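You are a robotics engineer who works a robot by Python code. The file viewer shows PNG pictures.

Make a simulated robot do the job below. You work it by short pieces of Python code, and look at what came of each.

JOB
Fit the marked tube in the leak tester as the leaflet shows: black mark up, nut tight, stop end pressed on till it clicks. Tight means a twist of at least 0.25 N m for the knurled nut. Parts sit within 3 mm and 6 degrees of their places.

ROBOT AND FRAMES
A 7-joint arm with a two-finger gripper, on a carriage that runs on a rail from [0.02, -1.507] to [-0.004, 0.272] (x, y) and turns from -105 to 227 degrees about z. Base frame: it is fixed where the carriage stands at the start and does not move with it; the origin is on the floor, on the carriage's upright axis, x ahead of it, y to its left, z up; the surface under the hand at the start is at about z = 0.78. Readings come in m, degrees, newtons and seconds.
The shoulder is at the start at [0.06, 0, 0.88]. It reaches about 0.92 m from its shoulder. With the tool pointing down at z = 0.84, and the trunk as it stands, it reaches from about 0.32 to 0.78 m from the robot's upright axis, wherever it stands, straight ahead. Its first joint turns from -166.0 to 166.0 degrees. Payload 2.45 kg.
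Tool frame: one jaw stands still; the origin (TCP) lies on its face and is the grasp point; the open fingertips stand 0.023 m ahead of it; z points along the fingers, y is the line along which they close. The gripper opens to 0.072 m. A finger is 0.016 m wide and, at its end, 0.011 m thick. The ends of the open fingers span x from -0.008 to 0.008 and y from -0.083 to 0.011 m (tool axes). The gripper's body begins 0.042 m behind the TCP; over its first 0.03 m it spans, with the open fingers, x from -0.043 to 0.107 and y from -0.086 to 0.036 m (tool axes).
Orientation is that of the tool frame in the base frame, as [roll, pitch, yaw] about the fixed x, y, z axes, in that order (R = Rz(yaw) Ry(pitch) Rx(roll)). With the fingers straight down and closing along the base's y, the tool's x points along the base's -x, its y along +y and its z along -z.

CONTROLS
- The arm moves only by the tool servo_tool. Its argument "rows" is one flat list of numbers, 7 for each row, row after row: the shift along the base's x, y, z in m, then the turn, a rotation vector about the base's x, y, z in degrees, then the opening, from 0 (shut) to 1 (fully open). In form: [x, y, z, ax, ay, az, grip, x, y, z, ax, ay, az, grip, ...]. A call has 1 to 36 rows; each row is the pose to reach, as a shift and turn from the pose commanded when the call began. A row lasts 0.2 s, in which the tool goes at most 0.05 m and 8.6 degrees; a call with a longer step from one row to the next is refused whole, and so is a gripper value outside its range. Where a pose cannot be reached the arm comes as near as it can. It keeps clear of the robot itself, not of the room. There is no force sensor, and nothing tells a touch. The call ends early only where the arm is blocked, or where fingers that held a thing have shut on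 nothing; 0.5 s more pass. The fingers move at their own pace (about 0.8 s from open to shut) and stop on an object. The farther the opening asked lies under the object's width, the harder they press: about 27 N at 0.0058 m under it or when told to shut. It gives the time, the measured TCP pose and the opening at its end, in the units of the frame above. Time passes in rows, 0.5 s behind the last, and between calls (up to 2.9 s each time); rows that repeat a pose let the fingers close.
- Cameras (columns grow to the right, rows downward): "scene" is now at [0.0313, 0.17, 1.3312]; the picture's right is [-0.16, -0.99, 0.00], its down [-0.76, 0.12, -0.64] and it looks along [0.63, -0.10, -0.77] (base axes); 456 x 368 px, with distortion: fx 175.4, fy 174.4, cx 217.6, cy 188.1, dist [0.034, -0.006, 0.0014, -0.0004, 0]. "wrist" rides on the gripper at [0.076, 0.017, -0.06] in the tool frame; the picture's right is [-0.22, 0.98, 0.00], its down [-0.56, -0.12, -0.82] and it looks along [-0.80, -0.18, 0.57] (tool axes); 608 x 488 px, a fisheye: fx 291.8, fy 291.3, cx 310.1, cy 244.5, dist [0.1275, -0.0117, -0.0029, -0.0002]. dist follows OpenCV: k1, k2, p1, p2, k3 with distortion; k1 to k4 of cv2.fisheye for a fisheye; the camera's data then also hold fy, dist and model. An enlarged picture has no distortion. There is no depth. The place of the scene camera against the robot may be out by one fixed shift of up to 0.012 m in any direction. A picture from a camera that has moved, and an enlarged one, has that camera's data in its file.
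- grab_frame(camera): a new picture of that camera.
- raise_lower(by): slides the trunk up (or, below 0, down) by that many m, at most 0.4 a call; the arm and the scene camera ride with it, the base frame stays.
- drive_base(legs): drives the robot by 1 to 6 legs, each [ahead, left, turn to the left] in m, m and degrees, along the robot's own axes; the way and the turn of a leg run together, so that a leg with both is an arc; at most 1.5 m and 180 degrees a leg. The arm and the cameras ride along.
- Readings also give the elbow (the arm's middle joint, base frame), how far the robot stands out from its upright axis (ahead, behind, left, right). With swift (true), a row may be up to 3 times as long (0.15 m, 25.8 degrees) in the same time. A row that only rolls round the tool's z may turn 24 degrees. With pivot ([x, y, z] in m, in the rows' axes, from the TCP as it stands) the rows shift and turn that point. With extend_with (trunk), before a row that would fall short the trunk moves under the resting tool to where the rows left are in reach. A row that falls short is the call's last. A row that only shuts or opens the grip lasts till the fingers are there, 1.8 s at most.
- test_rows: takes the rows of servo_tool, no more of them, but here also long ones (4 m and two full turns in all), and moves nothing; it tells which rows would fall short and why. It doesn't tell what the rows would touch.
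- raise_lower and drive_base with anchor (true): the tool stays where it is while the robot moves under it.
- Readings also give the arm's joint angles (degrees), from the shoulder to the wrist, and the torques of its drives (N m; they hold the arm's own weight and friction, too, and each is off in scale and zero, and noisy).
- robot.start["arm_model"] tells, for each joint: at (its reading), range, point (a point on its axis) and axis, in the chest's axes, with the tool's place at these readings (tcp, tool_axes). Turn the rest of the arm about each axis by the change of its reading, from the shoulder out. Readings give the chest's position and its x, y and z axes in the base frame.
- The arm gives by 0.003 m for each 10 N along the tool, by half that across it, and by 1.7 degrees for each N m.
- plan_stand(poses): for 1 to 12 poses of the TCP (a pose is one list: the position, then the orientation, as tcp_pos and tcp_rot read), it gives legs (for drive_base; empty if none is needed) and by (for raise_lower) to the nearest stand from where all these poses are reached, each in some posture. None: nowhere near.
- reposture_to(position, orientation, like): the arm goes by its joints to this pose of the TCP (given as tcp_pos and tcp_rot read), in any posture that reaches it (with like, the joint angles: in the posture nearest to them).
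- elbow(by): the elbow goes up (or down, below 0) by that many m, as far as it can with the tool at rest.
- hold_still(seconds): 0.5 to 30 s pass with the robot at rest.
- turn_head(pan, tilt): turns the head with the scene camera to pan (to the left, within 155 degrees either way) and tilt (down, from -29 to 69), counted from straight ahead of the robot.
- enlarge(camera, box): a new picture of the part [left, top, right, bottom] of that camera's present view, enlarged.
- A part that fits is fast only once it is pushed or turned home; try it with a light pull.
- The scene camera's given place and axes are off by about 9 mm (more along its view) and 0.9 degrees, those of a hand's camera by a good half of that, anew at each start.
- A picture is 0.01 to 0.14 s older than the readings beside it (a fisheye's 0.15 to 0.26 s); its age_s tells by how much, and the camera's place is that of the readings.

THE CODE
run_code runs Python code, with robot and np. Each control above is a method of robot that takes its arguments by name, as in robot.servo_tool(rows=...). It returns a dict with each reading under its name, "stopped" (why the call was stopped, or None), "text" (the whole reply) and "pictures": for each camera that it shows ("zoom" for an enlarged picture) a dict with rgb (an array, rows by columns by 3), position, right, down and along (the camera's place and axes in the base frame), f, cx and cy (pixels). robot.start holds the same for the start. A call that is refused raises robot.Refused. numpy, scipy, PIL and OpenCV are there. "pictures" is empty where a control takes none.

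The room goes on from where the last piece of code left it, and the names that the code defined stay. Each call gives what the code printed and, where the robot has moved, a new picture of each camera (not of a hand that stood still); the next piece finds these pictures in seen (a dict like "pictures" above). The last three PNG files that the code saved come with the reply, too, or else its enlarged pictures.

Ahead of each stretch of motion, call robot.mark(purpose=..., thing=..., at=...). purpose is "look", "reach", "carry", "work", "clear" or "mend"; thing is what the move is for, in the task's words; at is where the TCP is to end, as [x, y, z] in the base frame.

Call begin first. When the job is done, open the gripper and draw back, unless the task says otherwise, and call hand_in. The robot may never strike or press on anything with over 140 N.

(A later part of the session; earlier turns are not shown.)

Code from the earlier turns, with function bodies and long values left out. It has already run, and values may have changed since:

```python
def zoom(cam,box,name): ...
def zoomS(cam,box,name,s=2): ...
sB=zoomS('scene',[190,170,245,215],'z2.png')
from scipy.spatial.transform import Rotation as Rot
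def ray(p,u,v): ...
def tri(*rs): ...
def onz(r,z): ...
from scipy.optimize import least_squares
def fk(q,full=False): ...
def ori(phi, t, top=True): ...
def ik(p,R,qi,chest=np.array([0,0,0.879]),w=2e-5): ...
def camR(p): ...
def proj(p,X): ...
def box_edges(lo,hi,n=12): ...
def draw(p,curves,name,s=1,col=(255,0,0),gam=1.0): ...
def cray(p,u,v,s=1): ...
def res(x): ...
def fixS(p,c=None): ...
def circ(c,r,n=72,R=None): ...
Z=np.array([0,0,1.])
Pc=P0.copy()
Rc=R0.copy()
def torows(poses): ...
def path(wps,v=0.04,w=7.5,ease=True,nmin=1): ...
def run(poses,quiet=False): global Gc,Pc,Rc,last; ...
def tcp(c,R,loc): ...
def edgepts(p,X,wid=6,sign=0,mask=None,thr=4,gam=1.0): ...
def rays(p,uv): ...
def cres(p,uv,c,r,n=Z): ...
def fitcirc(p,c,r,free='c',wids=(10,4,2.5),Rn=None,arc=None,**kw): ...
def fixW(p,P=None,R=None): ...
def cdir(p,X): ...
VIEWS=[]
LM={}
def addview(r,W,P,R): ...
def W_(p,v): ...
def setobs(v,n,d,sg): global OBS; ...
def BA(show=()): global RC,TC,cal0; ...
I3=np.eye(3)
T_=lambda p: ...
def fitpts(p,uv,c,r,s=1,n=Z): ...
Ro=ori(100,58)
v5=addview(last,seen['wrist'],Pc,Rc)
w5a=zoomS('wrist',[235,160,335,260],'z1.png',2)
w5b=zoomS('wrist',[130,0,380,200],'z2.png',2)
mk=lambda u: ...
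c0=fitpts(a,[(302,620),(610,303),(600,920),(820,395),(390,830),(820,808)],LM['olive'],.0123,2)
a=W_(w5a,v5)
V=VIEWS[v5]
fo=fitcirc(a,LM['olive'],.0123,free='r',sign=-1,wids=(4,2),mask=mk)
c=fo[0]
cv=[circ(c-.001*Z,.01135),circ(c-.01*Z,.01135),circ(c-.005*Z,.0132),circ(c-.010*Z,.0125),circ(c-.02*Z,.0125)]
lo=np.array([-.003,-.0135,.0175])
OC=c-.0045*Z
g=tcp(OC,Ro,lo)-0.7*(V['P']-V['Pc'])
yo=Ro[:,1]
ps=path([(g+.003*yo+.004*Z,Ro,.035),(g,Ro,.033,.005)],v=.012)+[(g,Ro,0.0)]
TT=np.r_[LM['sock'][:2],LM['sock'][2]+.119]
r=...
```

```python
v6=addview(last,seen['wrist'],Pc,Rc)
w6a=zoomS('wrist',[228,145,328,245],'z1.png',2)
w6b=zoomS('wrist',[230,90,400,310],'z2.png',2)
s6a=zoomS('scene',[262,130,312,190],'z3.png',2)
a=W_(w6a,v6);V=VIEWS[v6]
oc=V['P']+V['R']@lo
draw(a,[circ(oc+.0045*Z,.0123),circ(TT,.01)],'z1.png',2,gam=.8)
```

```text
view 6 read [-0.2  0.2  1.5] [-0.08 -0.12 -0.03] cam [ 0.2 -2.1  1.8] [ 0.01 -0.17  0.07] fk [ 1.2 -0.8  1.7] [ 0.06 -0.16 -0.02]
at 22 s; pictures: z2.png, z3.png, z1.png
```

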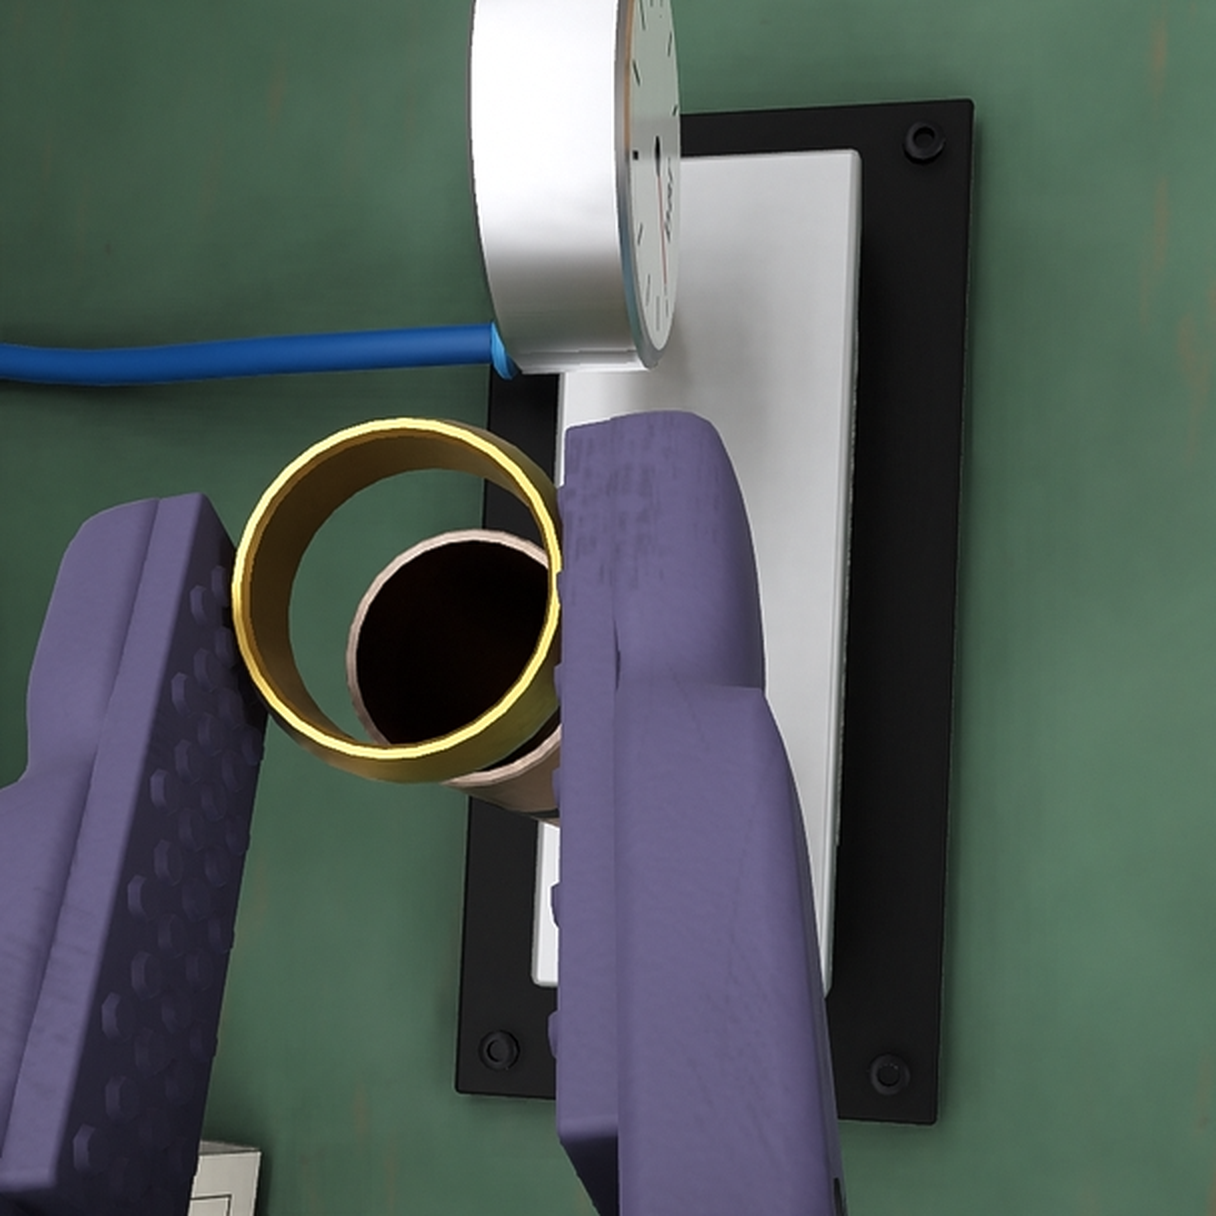

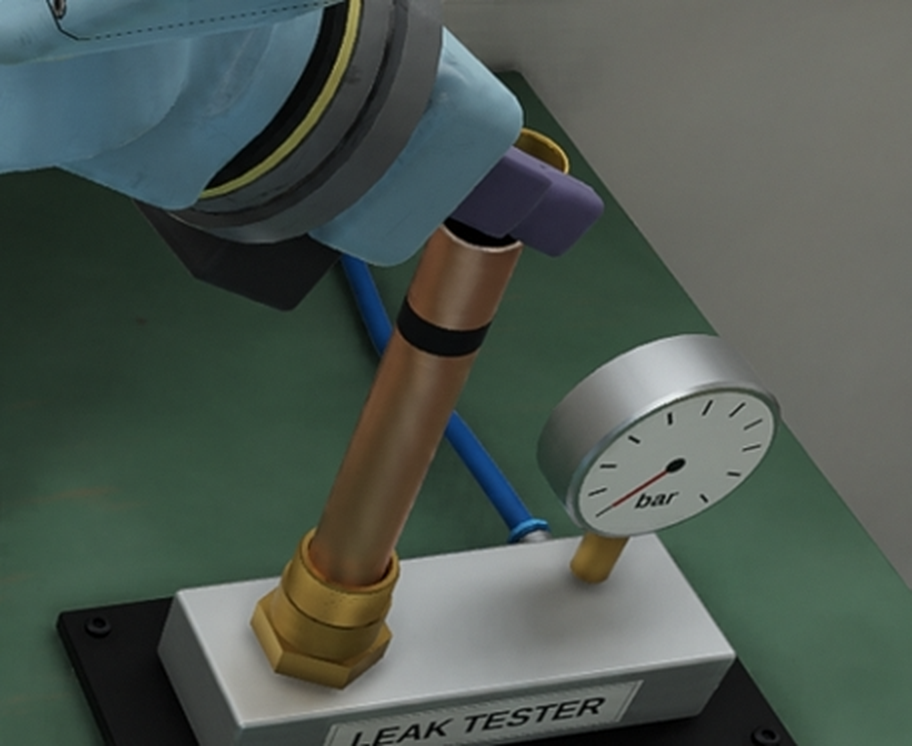

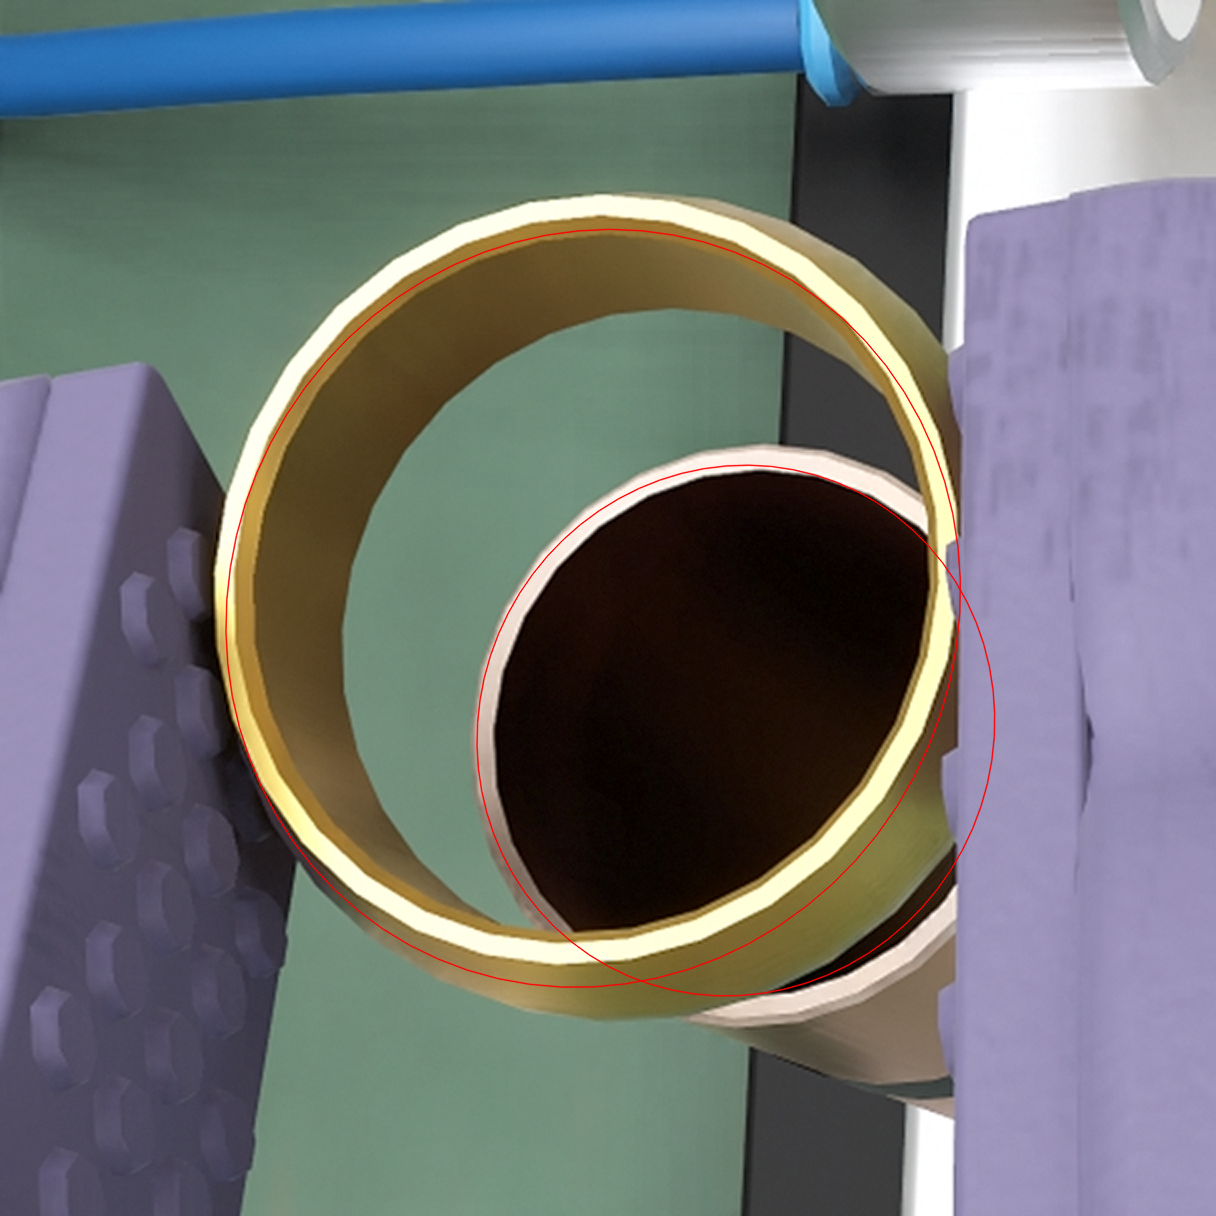

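```python
def Rn_(t): return Rot.from_rotvec([t[0],t[1],0]).as_matrix()
def arcX(c,r,R,arc):
    a=np.radians(np.arange(arc[0],arc[1],2.));return c+np.c_[r*np.cos(a),r*np.sin(a),0*a]@R.T
def fitbody(p,c,t,rings,wids=(4,2,2),tilt=True):
    x=np.r_[c,t]
    for wid in wids:
        R=Rn_(x[3:]);U=[edgepts(p,arcX(x[:3]+h*R[:,2],r,R,arc),wid,sg,mk) for h,r,arc,sg,mk in rings]
        def f(x):
            n=Rn_(x[3:])[:,2]
            return np.r_[np.concatenate([1000*cres(p,u,x[:3]+g[0]*n,g[1],n) for u,g in zip(U,rings) if len(u)]),(x[3:]-t)*(0.01 if tilt else 1e4)]
        s=least_squares(f,x,loss='cauchy',f_scale=.08,x_scale=[1e-3]*3+[.05]*2);x=s.x
    return x[:3],x[3:],round(float(np.median(abs(s.fun))),3),[len(u) for u in U]
a5=W_(w5a,v5);c5=fo[0]
u=edgepts(a5,arcX(c5-.009*Z,.0114,I3,(-100,40)),4,1)
s=least_squares(lambda x:1000*cres(a5,u,c5-x[0]*Z,x[1]),[.009,.0114],loss='cauchy',f_scale=.1);print(s.x,len(u),np.median(abs(s.fun)))
hb,rb=s.x
c0=fitpts(a,[(216,590),(605,194),(560,964),(925,400),(300,840),(880,805)],oc,.0123,2)
cb=fitpts(a,[(342,640),(680,308),(440,405),(400,830),(790,331)],c0-.009*Z,rb,2);print(c0,cb)
orings=[(0,.0123,(0,360),-1,lambda u:u[0]<470),(0,.011646,(0,360),1,None),(-hb,rb,(-110,50),-1,None)]
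fo6=fitbody(a,c0,[0,0],orings,wids=(8,3,2));print(fo6,np.degrees(fo6[1]))
f2=fitbody(a,c0,[0,0],orings[:2]);print('top only',f2,np.degrees(f2[1]))
f2=fitbody(a5,c5,[0,0],[(0,.0123,(0,360),-1,mk),(0,.011646,(0,360),1,mk)]);print('v5 top only',f2,np.degrees(f2[1]))
c1=fitpts(a,[(495,730),(760,471),(905,519),(560,920),(850,975),(945,898),(580,545)],TT,.01,2)
ft6=fitbody(a,c1,[0,0],[(0,.01,(-100,55),1,None),(0,.01,(115,150),1,None)],tilt=False,wids=(2,2));print(ft6,TT)
n=Rn_(fo6[1])
draw(a,[circ(fo6[0],.0123,R=n),circ(fo6[0]-hb*n[:,2],rb,R=n),circ(ft6[0],.01)],'z1.png',2,gam=.8)
print('tube - olive bottom',ft6[0]-(fo6[0]-.009*n[:,2]))
```

```text
[0.0084 0.0112] 70 0.014766757651680368
[ 0.4348 -0.1225  0.9933] [ 0.4353 -0.1229  0.9838]
(array([ 0.4349, -0.1226,  0.993 ]), array([ 0.0004, -0.0007]), 0.015, [163, 180, 79]) [ 0.0254 -0.0413]
top only (array([ 0.4349, -0.1226,  0.9929]), array([ 0.0002, -0.0012]), 0.015, [163, 180]) [ 0.0126 -0.0679]
v5 top only (array([0.4027, 0.0834, 0.8111]), array([-0.0005, -0.0012]), 0.014, [150, 156]) [-0.0287 -0.0668]
(array([ 0.4348, -0.1214,  0.9723]), array([ 0., -0.]), 0.015, [78, 17]) [ 0.4351 -0.1214  0.9735]
tube - olive bottom [-0.0001  0.0011 -0.0116]
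at 22 s; pictures: z1.png
```

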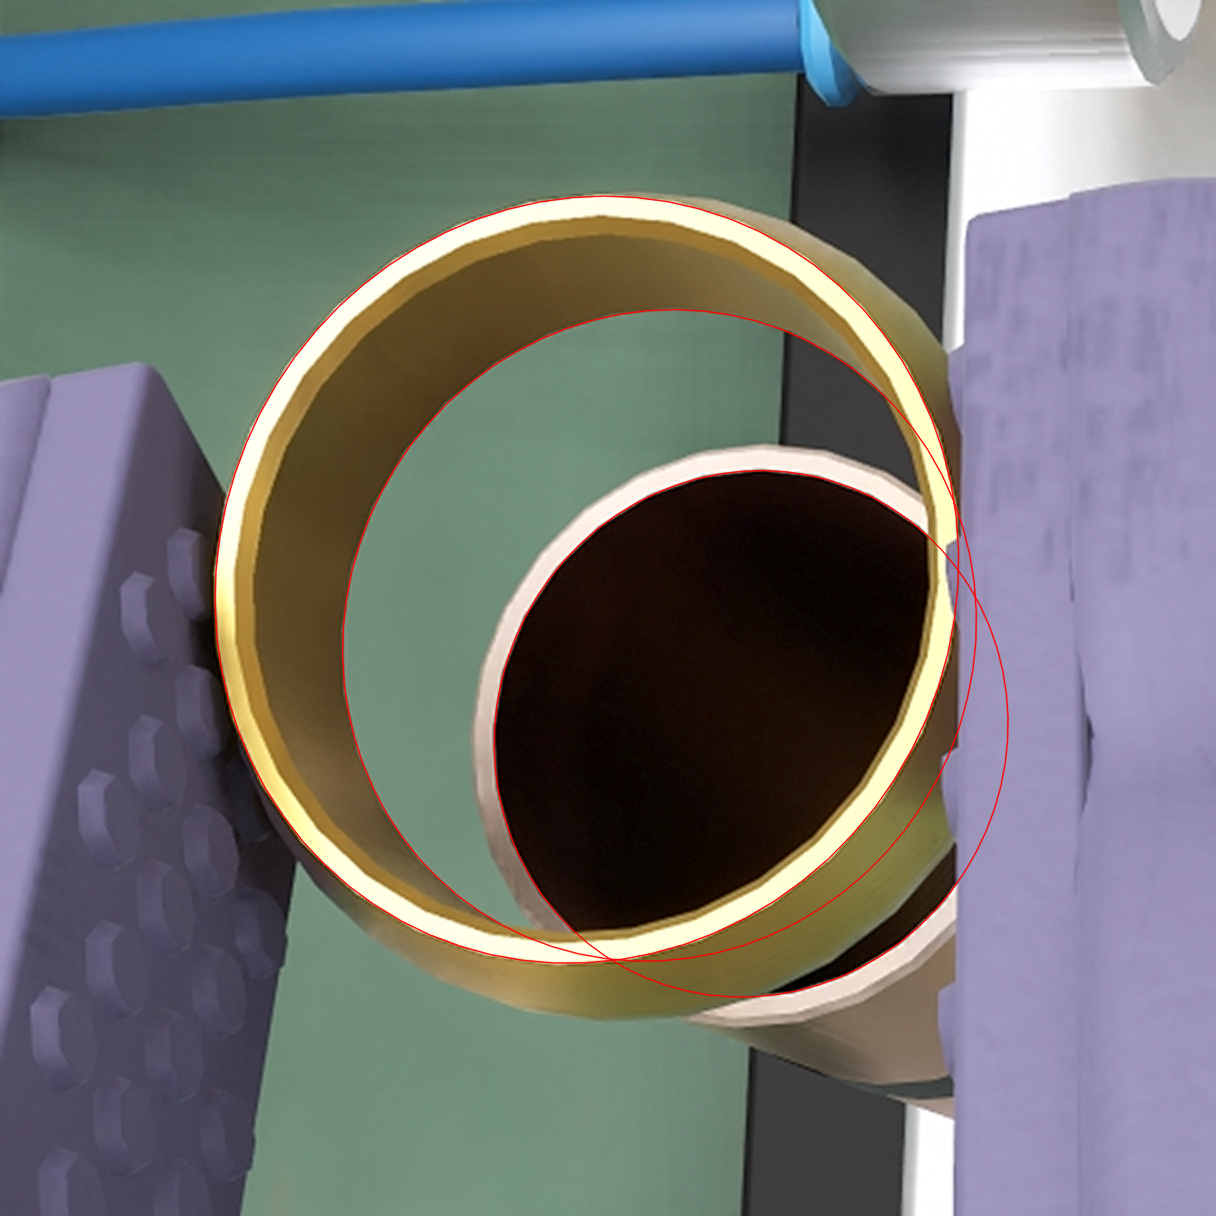

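```python
ot=V['R'].T@(fo6[0]-V['P']);print('olive top in tool',ot)
d=ft6[0]-(fo6[0]-.009*Z)
robot.mark(purpose='carry',thing='olive',at=tcp(LM['sock']+.008*Z,Ro,lo).tolist())
r=run(path([(Pc+d+.002*Z,Ro,0)],v=.005))
v7=addview(last,robot.grab_frame(camera='wrist')['pictures']['wrist'],Pc,Rc)
w7a=zoomS('wrist',[228,145,328,245],'z1.png',2)
a=W_(w7a,v7);V=VIEWS[v7]
fo7=fitbody(a,V['P']+V['R']@ot,[0,0],orings[:2]);print(fo7)
draw(a,[circ(fo7[0]-.011*Z,.01)],'z1.png',2,gam=.8)
```

```text
olive top in tool [ 0.0023 -0.0132  0.0149]
t 22.6 cmd [ 0.4193 -0.1095  0.9882] err mm [-0.8 -0.4  2.1] deg [ 0.12 -0.09  0.07] grip 0.0254
  q [-8.1, 4.9, -0.9, 128.6, -89.5, 78.8, -74.4] tau [-0.41, -10.75, 0.25, -7.88, -0.84, 0.24, 0.22] chest [0.0007, -0.0005, 0.8793]
view 7 read [-0.8 -0.4  2.1] [ 0.12 -0.09  0.07] cam [ 0.4 -1.6  1.5] [-0.06 -0.09  0.1 ] fk [-0.3 -0.5  0.7] [-0.   -0.02  0.01]
(array([ 0.4347, -0.1215,  0.9834]), array([ 0.0004, -0.0001]), 0.014, [163, 180])
at 23 s; pictures: scene, wrist, z1.png
```

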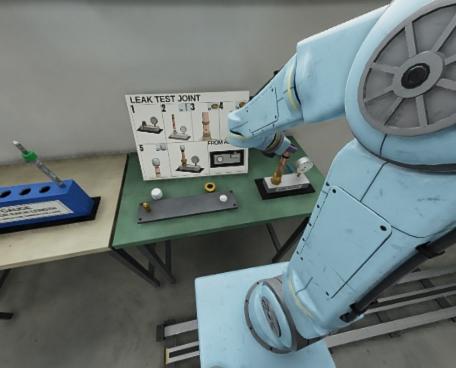

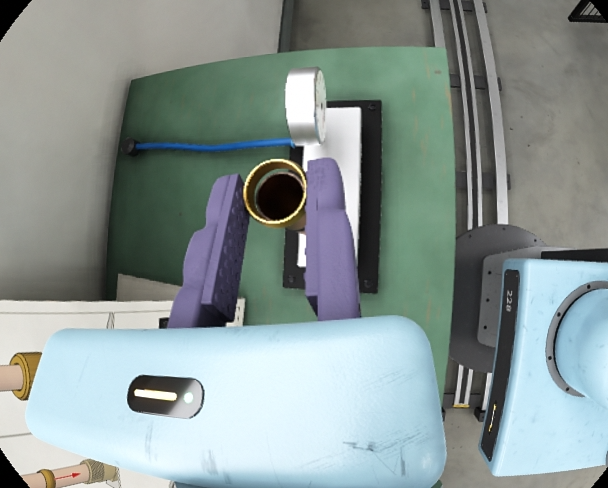

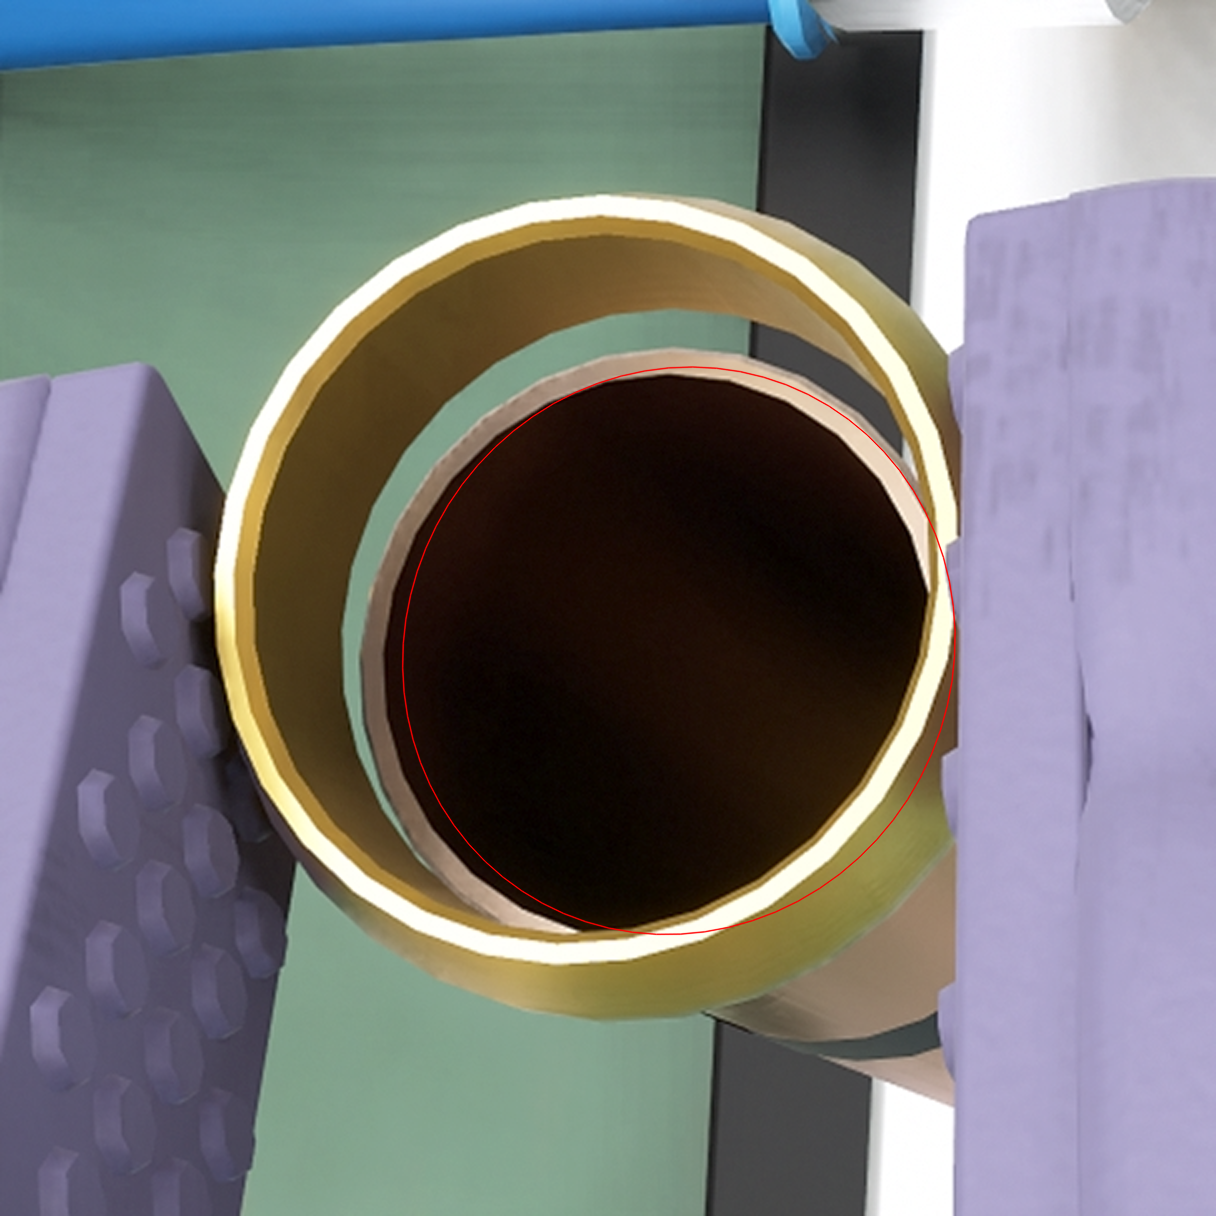

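```python
c1=fitpts(a,[(385,660),(675,375),(885,480),(510,900),(440,490),(920,570)],TT,.01,2)
ft7=fitbody(a,c1,[0,0],[(0,.01,(-140,75),1,None)],tilt=False,wids=(2,2));d=ft7[0]-(fo7[0]-.009*Z);print(ft7,d)
assert np.hypot(*d[:2])<.0012
e=Pc+d
r=run([(e+.0012*Z,Ro,0),(e+.0002*Z,Ro,0),(e-.001*Z,Ro,0),(e-.003*Z,Ro,0),(e-.005*Z,Ro,0)])
v8=addview(last,robot.grab_frame(camera='wrist')['pictures']['wrist'],Pc,Rc)
w8a=zoomS('wrist',[228,145,328,245],'z1.png',2)
a=W_(w8a,v8);V=VIEWS[v8]
fo8=fitbody(a,V['P']+V['R']@ot,[0,0],orings[:2]);print(fo8,V['R'].T@(fo8[0]-V['P']))
ft8=fitbody(a,fo8[0]-.004*Z,[0,0],[(0,.01,(-140,75),1,None)],tilt=False,wids=(8,3,2));print(ft8,ft8[0]-fo8[0])
```

```text
(array([ 0.4356, -0.1213,  0.9719]), array([0., 0.]), 0.015, [108]) [ 0.0009  0.0001 -0.0025]
t 24.1 cmd [ 0.4203 -0.1094  0.9806] err mm [-0.1 -0.1  1.3] deg [-0.08 -0.12 -0.13] grip 0.0254
  q [-8.1, 5.8, -0.9, 129.0, -89.8, 78.1, -72.7] tau [-0.66, -11.03, 0.41, -7.56, -0.88, 0.24, 0.24] chest [0.0006, -0.0005, 0.8793]
view 8 read [-0.1 -0.1  1.3] [-0.08 -0.12 -0.13] cam [-0.4  1.   0.3] [ 0.02 -0.09  0.04] fk [ 0.7 -0.3  1.2] [ 0.03 -0.16 -0.  ]
(array([ 0.4355, -0.1204,  0.9752]), array([ 0.    , -0.0005]), 0.015, [163, 180]) [ 0.0023 -0.0132  0.0149]
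(array([ 0.4352, -0.1206,  0.9725]), array([ 0., -0.]), 0.015, [108]) [-0.0003 -0.0002 -0.0028]
at 24 s; pictures: scene, wrist, z1.png
```

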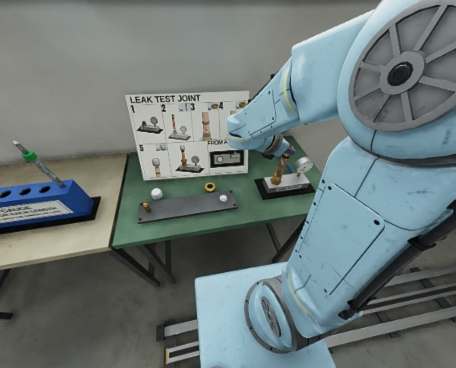

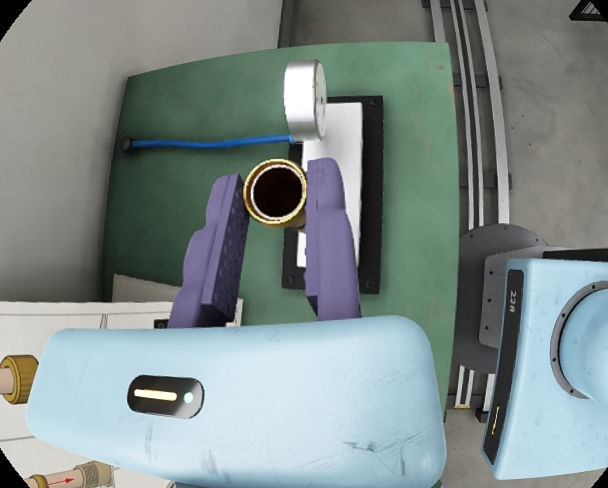

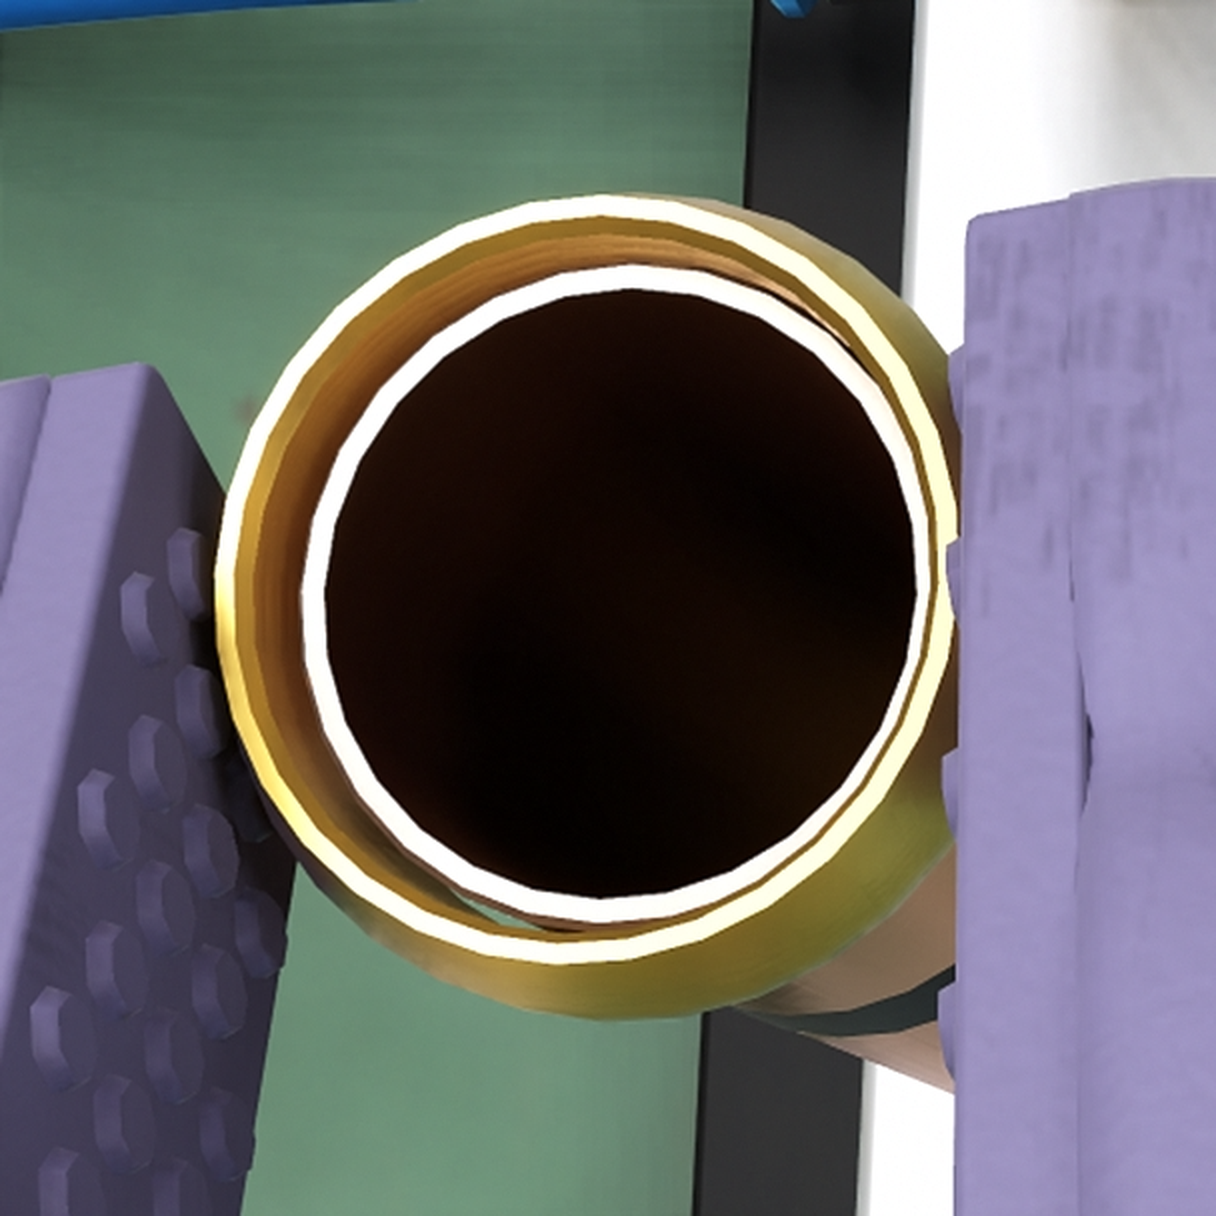

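```python
e=Pc+[-.0004,-.0002,-.1073]
robot.mark(purpose='carry',thing='olive',at=e.tolist())
r=run(path([(e,Ro,0)],v=.011))
v9=addview(last,robot.grab_frame(camera='wrist')['pictures']['wrist'],Pc,Rc)
w9a=zoomS('wrist',[210,130,340,260],'z1.png',2)
s9a=zoomS('scene',[250,130,312,200],'z2.png',2)
```

```text
t 26.7 cmd [ 0.4199 -0.1096  0.8733] err mm [ 0.5 -0.4  1. ] deg [-0.08 -0.12 -0.13] grip 0.0254
  q [-7.6, 19.0, -0.7, 136.9, -97.5, 70.1, -47.4] tau [-0.2, -14.33, -0.03, -5.29, -0.41, 0.64, 0.2] chest [0.0007, -0.0005, 0.8793]
view 9 read [ 0.5 -0.4  1. ] [-0.08 -0.12 -0.13] cam [ 0.2 -2.2  0. ] [ 0.04 -0.04  0.02] fk [ 0.6 -1.7  0.8] [ 0.04 -0.1  -0.1 ]
at 27 s; pictures: scene, wrist, z1.png, z2.png
```

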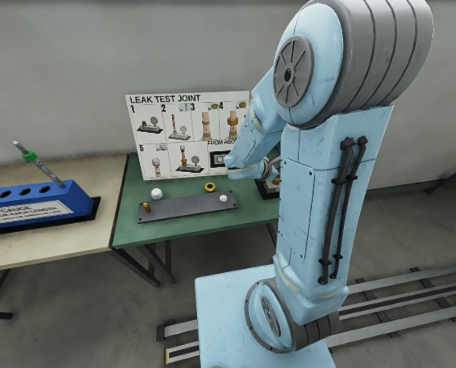

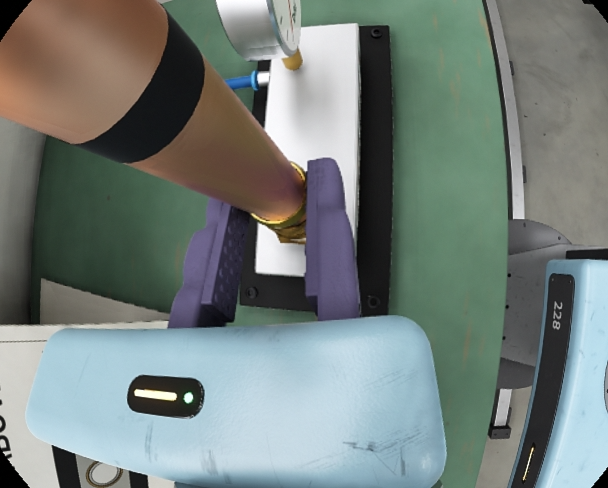

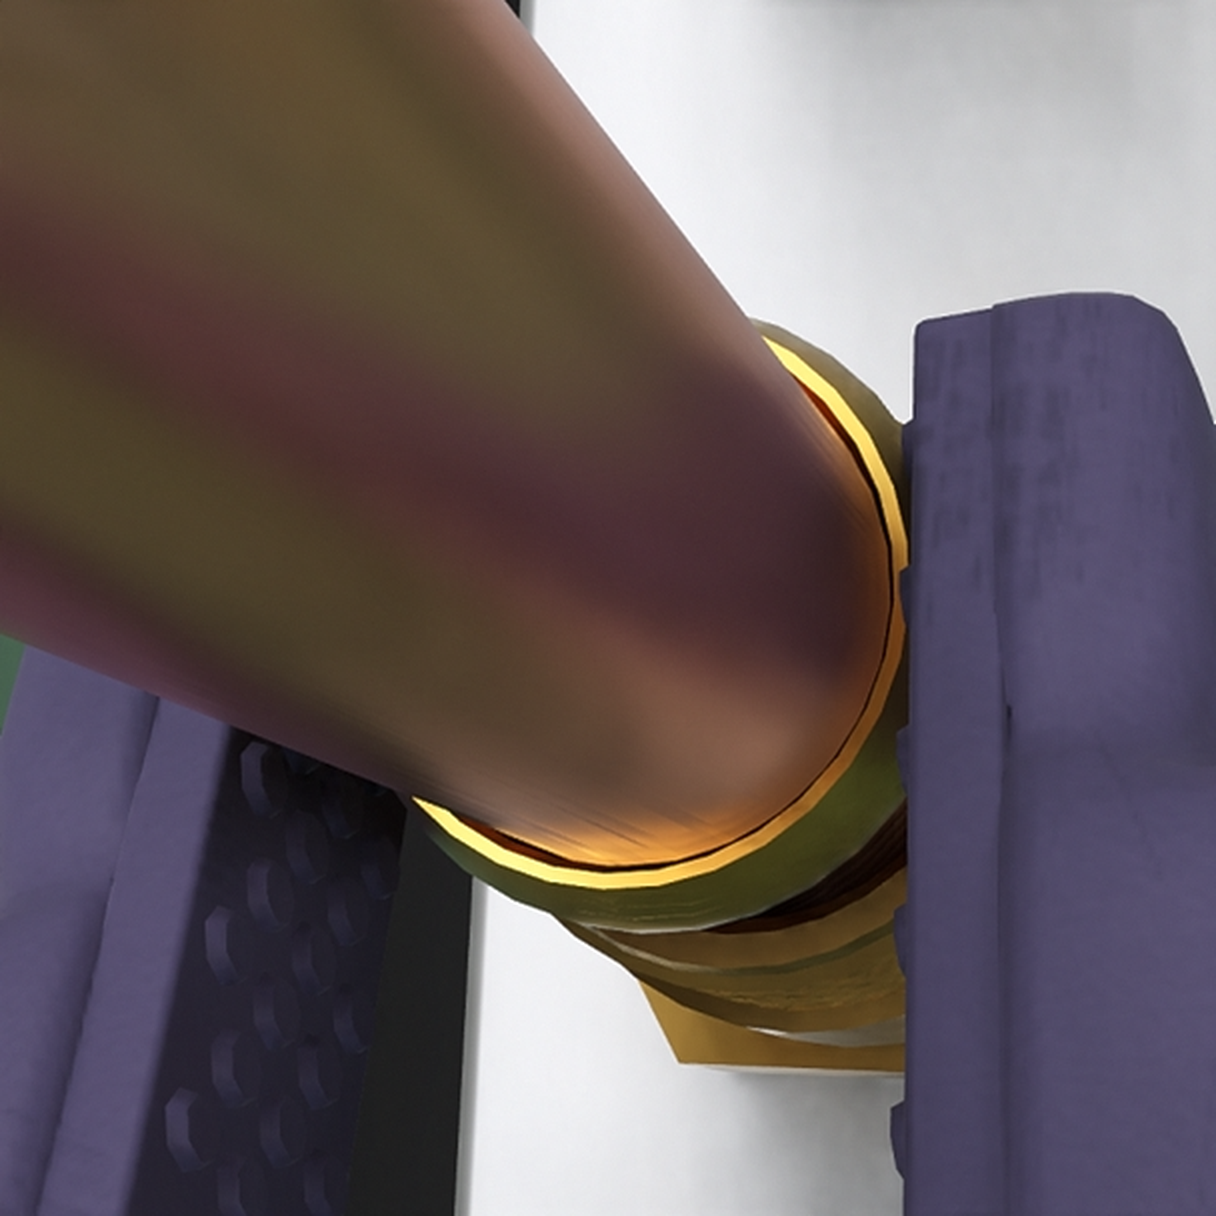

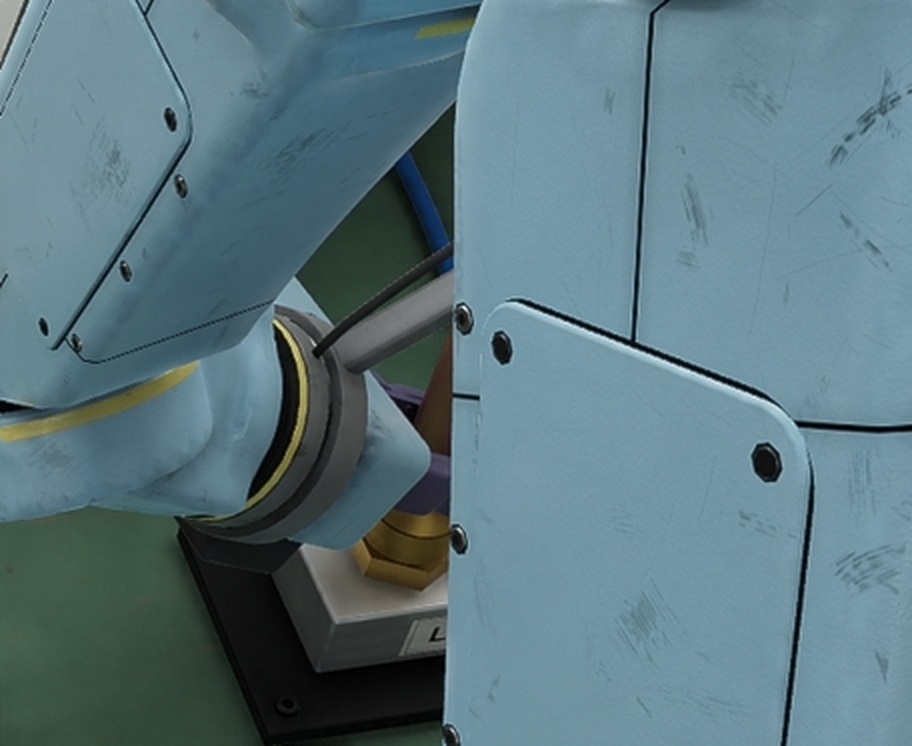

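```python
Rn=ori(160,47);ln=np.array([-.003,-.021,.0165]);NC=LM['nut']-.0095*Z
gN=tcp(NC,Rn,ln);preN=tcp(NC+.03*Z,Rn,ln+[0,-.004,0])
SK=LM['sock'].copy()
R1=ori(112,47)
sq=[(Pc+[-.01,.04,0],Ro),(preN,Rn),(gN,Rn),(preN,Rn),(tcp(SK+.14*Z,R1,ln),R1)]+[(tcp(SK+.003*Z,ori(ph,47),ln),ori(ph,47)) for ph in range(112,-30,-14)]
print(robot.test_rows(rows=torows([(np.array(p),R,.04) for p,R in sq]))['text'])
nb=np.cross(LM['LBL']-LM['LBR'],LM['LTL']-LM['LBR']);nb/=np.linalg.norm(nb);nb*=-np.sign(nb[0]);print(nb,LM['LBR'],LM['LTL'],LM['LBL'])
body=np.vstack(box_edges([-.023,-.078,-.076],[.023,.028,-.042])+box_edges([-.043,-.02,-.09],[-.02,.02,-.048]))
q=np.array(last['joint angles'])
for p,R in sq:
    q,e=ik(np.array(p),R,q);pts=fk(q,True)[2]+[0,0,.879]
    print(q.round(0),round(e,4),'j6 pt',pts[5].round(3),'board dist',((pts[5:7]-LM['LBR'])@nb).round(3),((body@R.T+p-LM['LBR'])@nb).min().round(3))
```

```text
every row is in reach
[-0.8641  0.0512  0.5007] [ 0.5313 -0.0356  0.7899] [0.7026 0.3677 1.0443] [0.5551 0.3667 0.7899]
[-12.  19.   2. 137. -93.  75. -48.] 0.0 j6 pt [0.383 0.082 0.97 ] board dist [0.224 0.194] 0.09
[ -15.   19.   17.  143. -124.   49.  -39.] 0.0 j6 pt [0.323 0.148 0.957] board dist [0.273 0.206] 0.116
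[ -15.   25.   17.  144. -131.   54.  -34.] 0.0 j6 pt [0.325 0.151 0.927] board dist [0.257 0.19 ] 0.1
[ -15.   19.   17.  143. -124.   49.  -40.] 0.0 j6 pt [0.323 0.148 0.957] board dist [0.273 0.206] 0.116
[ -1.  -3.  -1. 128. -76.  61. -91.] 0.0 j6 pt [0.362 0.003 1.132] board dist [0.319 0.276] 0.17
[ -0.  12.   0. 141. -98.  50. -51.] 0.0 j6 pt [0.362 0.003 0.995] board dist [0.251 0.208] 0.102
[ -2.  15.   1. 136. -86.  60. -54.] 0.0 j6 pt [0.394 0.017 0.995] board dist [0.224 0.191] 0.086
[ -2.  19.   1. 130. -77.  70. -56.] 0.0 j6 pt [0.429 0.023 0.995] board dist [0.194 0.172] 0.074
[ -2.  22.   1. 123. -70.  79. -57.] 0.0 j6 pt [0.464 0.02  0.995] board dist [0.163 0.152] 0.064
[ -1.  26.  -0. 117. -64.  87. -57.] 0.0 j6 pt [0.498 0.009 0.995] board dist [0.134 0.133] 0.058
[ -0.  29.  -2. 111. -59.  95. -56.] 0.0 j6 pt [ 0.527 -0.01   0.995] board dist [0.107 0.115] 0.052
[  2.  31.  -3. 106. -54. 103. -55.] 0.0 j6 pt [ 0.551 -0.036  0.995] board dist [0.085 0.099] 0.051
[  4.  34.  -5. 101. -49. 109. -52.] 0.0 j6 pt [ 0.569 -0.066  0.995] board dist [0.069 0.087] 0.048
[  7.  35.  -6.  98. -43. 114. -48.] 0.0 j6 pt [ 0.578 -0.1    0.995] board dist [0.059 0.079] 0.043
[  9.  36.  -8.  96. -37. 117. -44.] 0.0 j6 pt [ 0.579 -0.136  0.995] board dist [0.056 0.076] 0.038
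[ 11.  37. -11.  96. -29. 117. -38.] 0.0 j6 pt [ 0.571 -0.17   0.995] board dist [0.061 0.078] 0.037
at 27 s; pictures: scene, wrist
```

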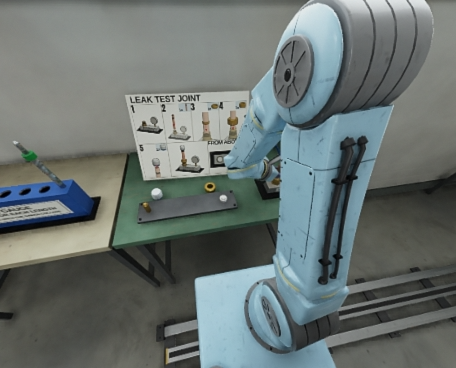

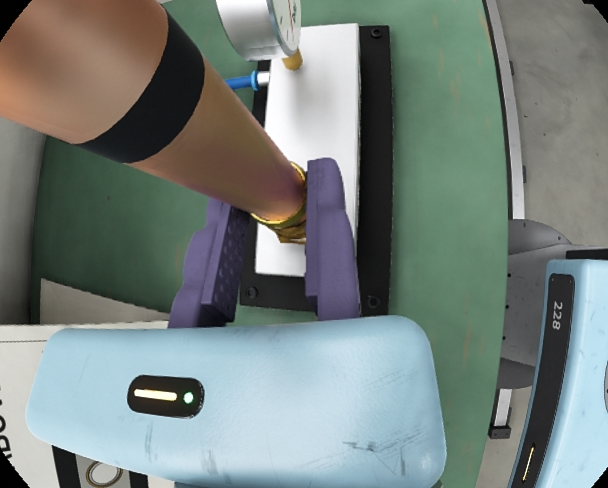

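```python
p1=Pc.copy();ho=np.array([np.cos(np.radians(100)),np.sin(np.radians(100)),0])
robot.mark(purpose='clear',thing='olive',at=(p1+.04*ho).tolist())
r=run([(p1+.0005*yo,Ro,.036),(p1+.003*yo,Ro,.042)],quiet=True)
w10=zoomS('wrist',[210,130,340,260],'z1.png',1)
robot.mark(purpose='reach',thing='knurled nut',at=gN.tolist())
ps=path([(p1+.004*yo+.035*ho,Ro,.046,.02),(preN+[-.012,-.04,.02],ori(150,49),.054),(preN,Rn,.054,.022)],v=.035)
print(len(ps));r=run(ps)
v11=addview(last,robot.grab_frame(camera='wrist')['pictures']['wrist'],Pc,Rc)
w11a=zoomS('wrist',[205,125,335,255],'z2.png',2)
w11b=zoomS('wrist',[130,0,480,300],'z3.png',2)
```

```text
t 27.9 cmd [ 0.4169 -0.1101  0.8733] err mm [ 0.6 -0.6  1. ] deg [ 0.14 -0.19  0.14] grip 0.0418
13
t 30.9 cmd [0.4481 0.1023 0.833 ] err mm [0.6 0.6 1.2] deg [0.   0.21 0.03] grip 0.053
  q [-15.9, 18.9, 15.4, 143.2, -123.7, 48.4, -39.4] tau [0.33, -13.83, 0.88, -5.2, -0.34, 0.53, 0.22] chest [0.0006, -0.0006, 0.8798]
view 10 read [0.6 0.6 1.2] [0.   0.21 0.03] cam [-0.1 -0.4  0.8] [0.   0.27 0.23] fk [ 1.2 -0.2  0.6] [-0.03  0.21  0.07]
at 31 s; pictures: scene, wrist, z1.png, z2.png, z3.png
```

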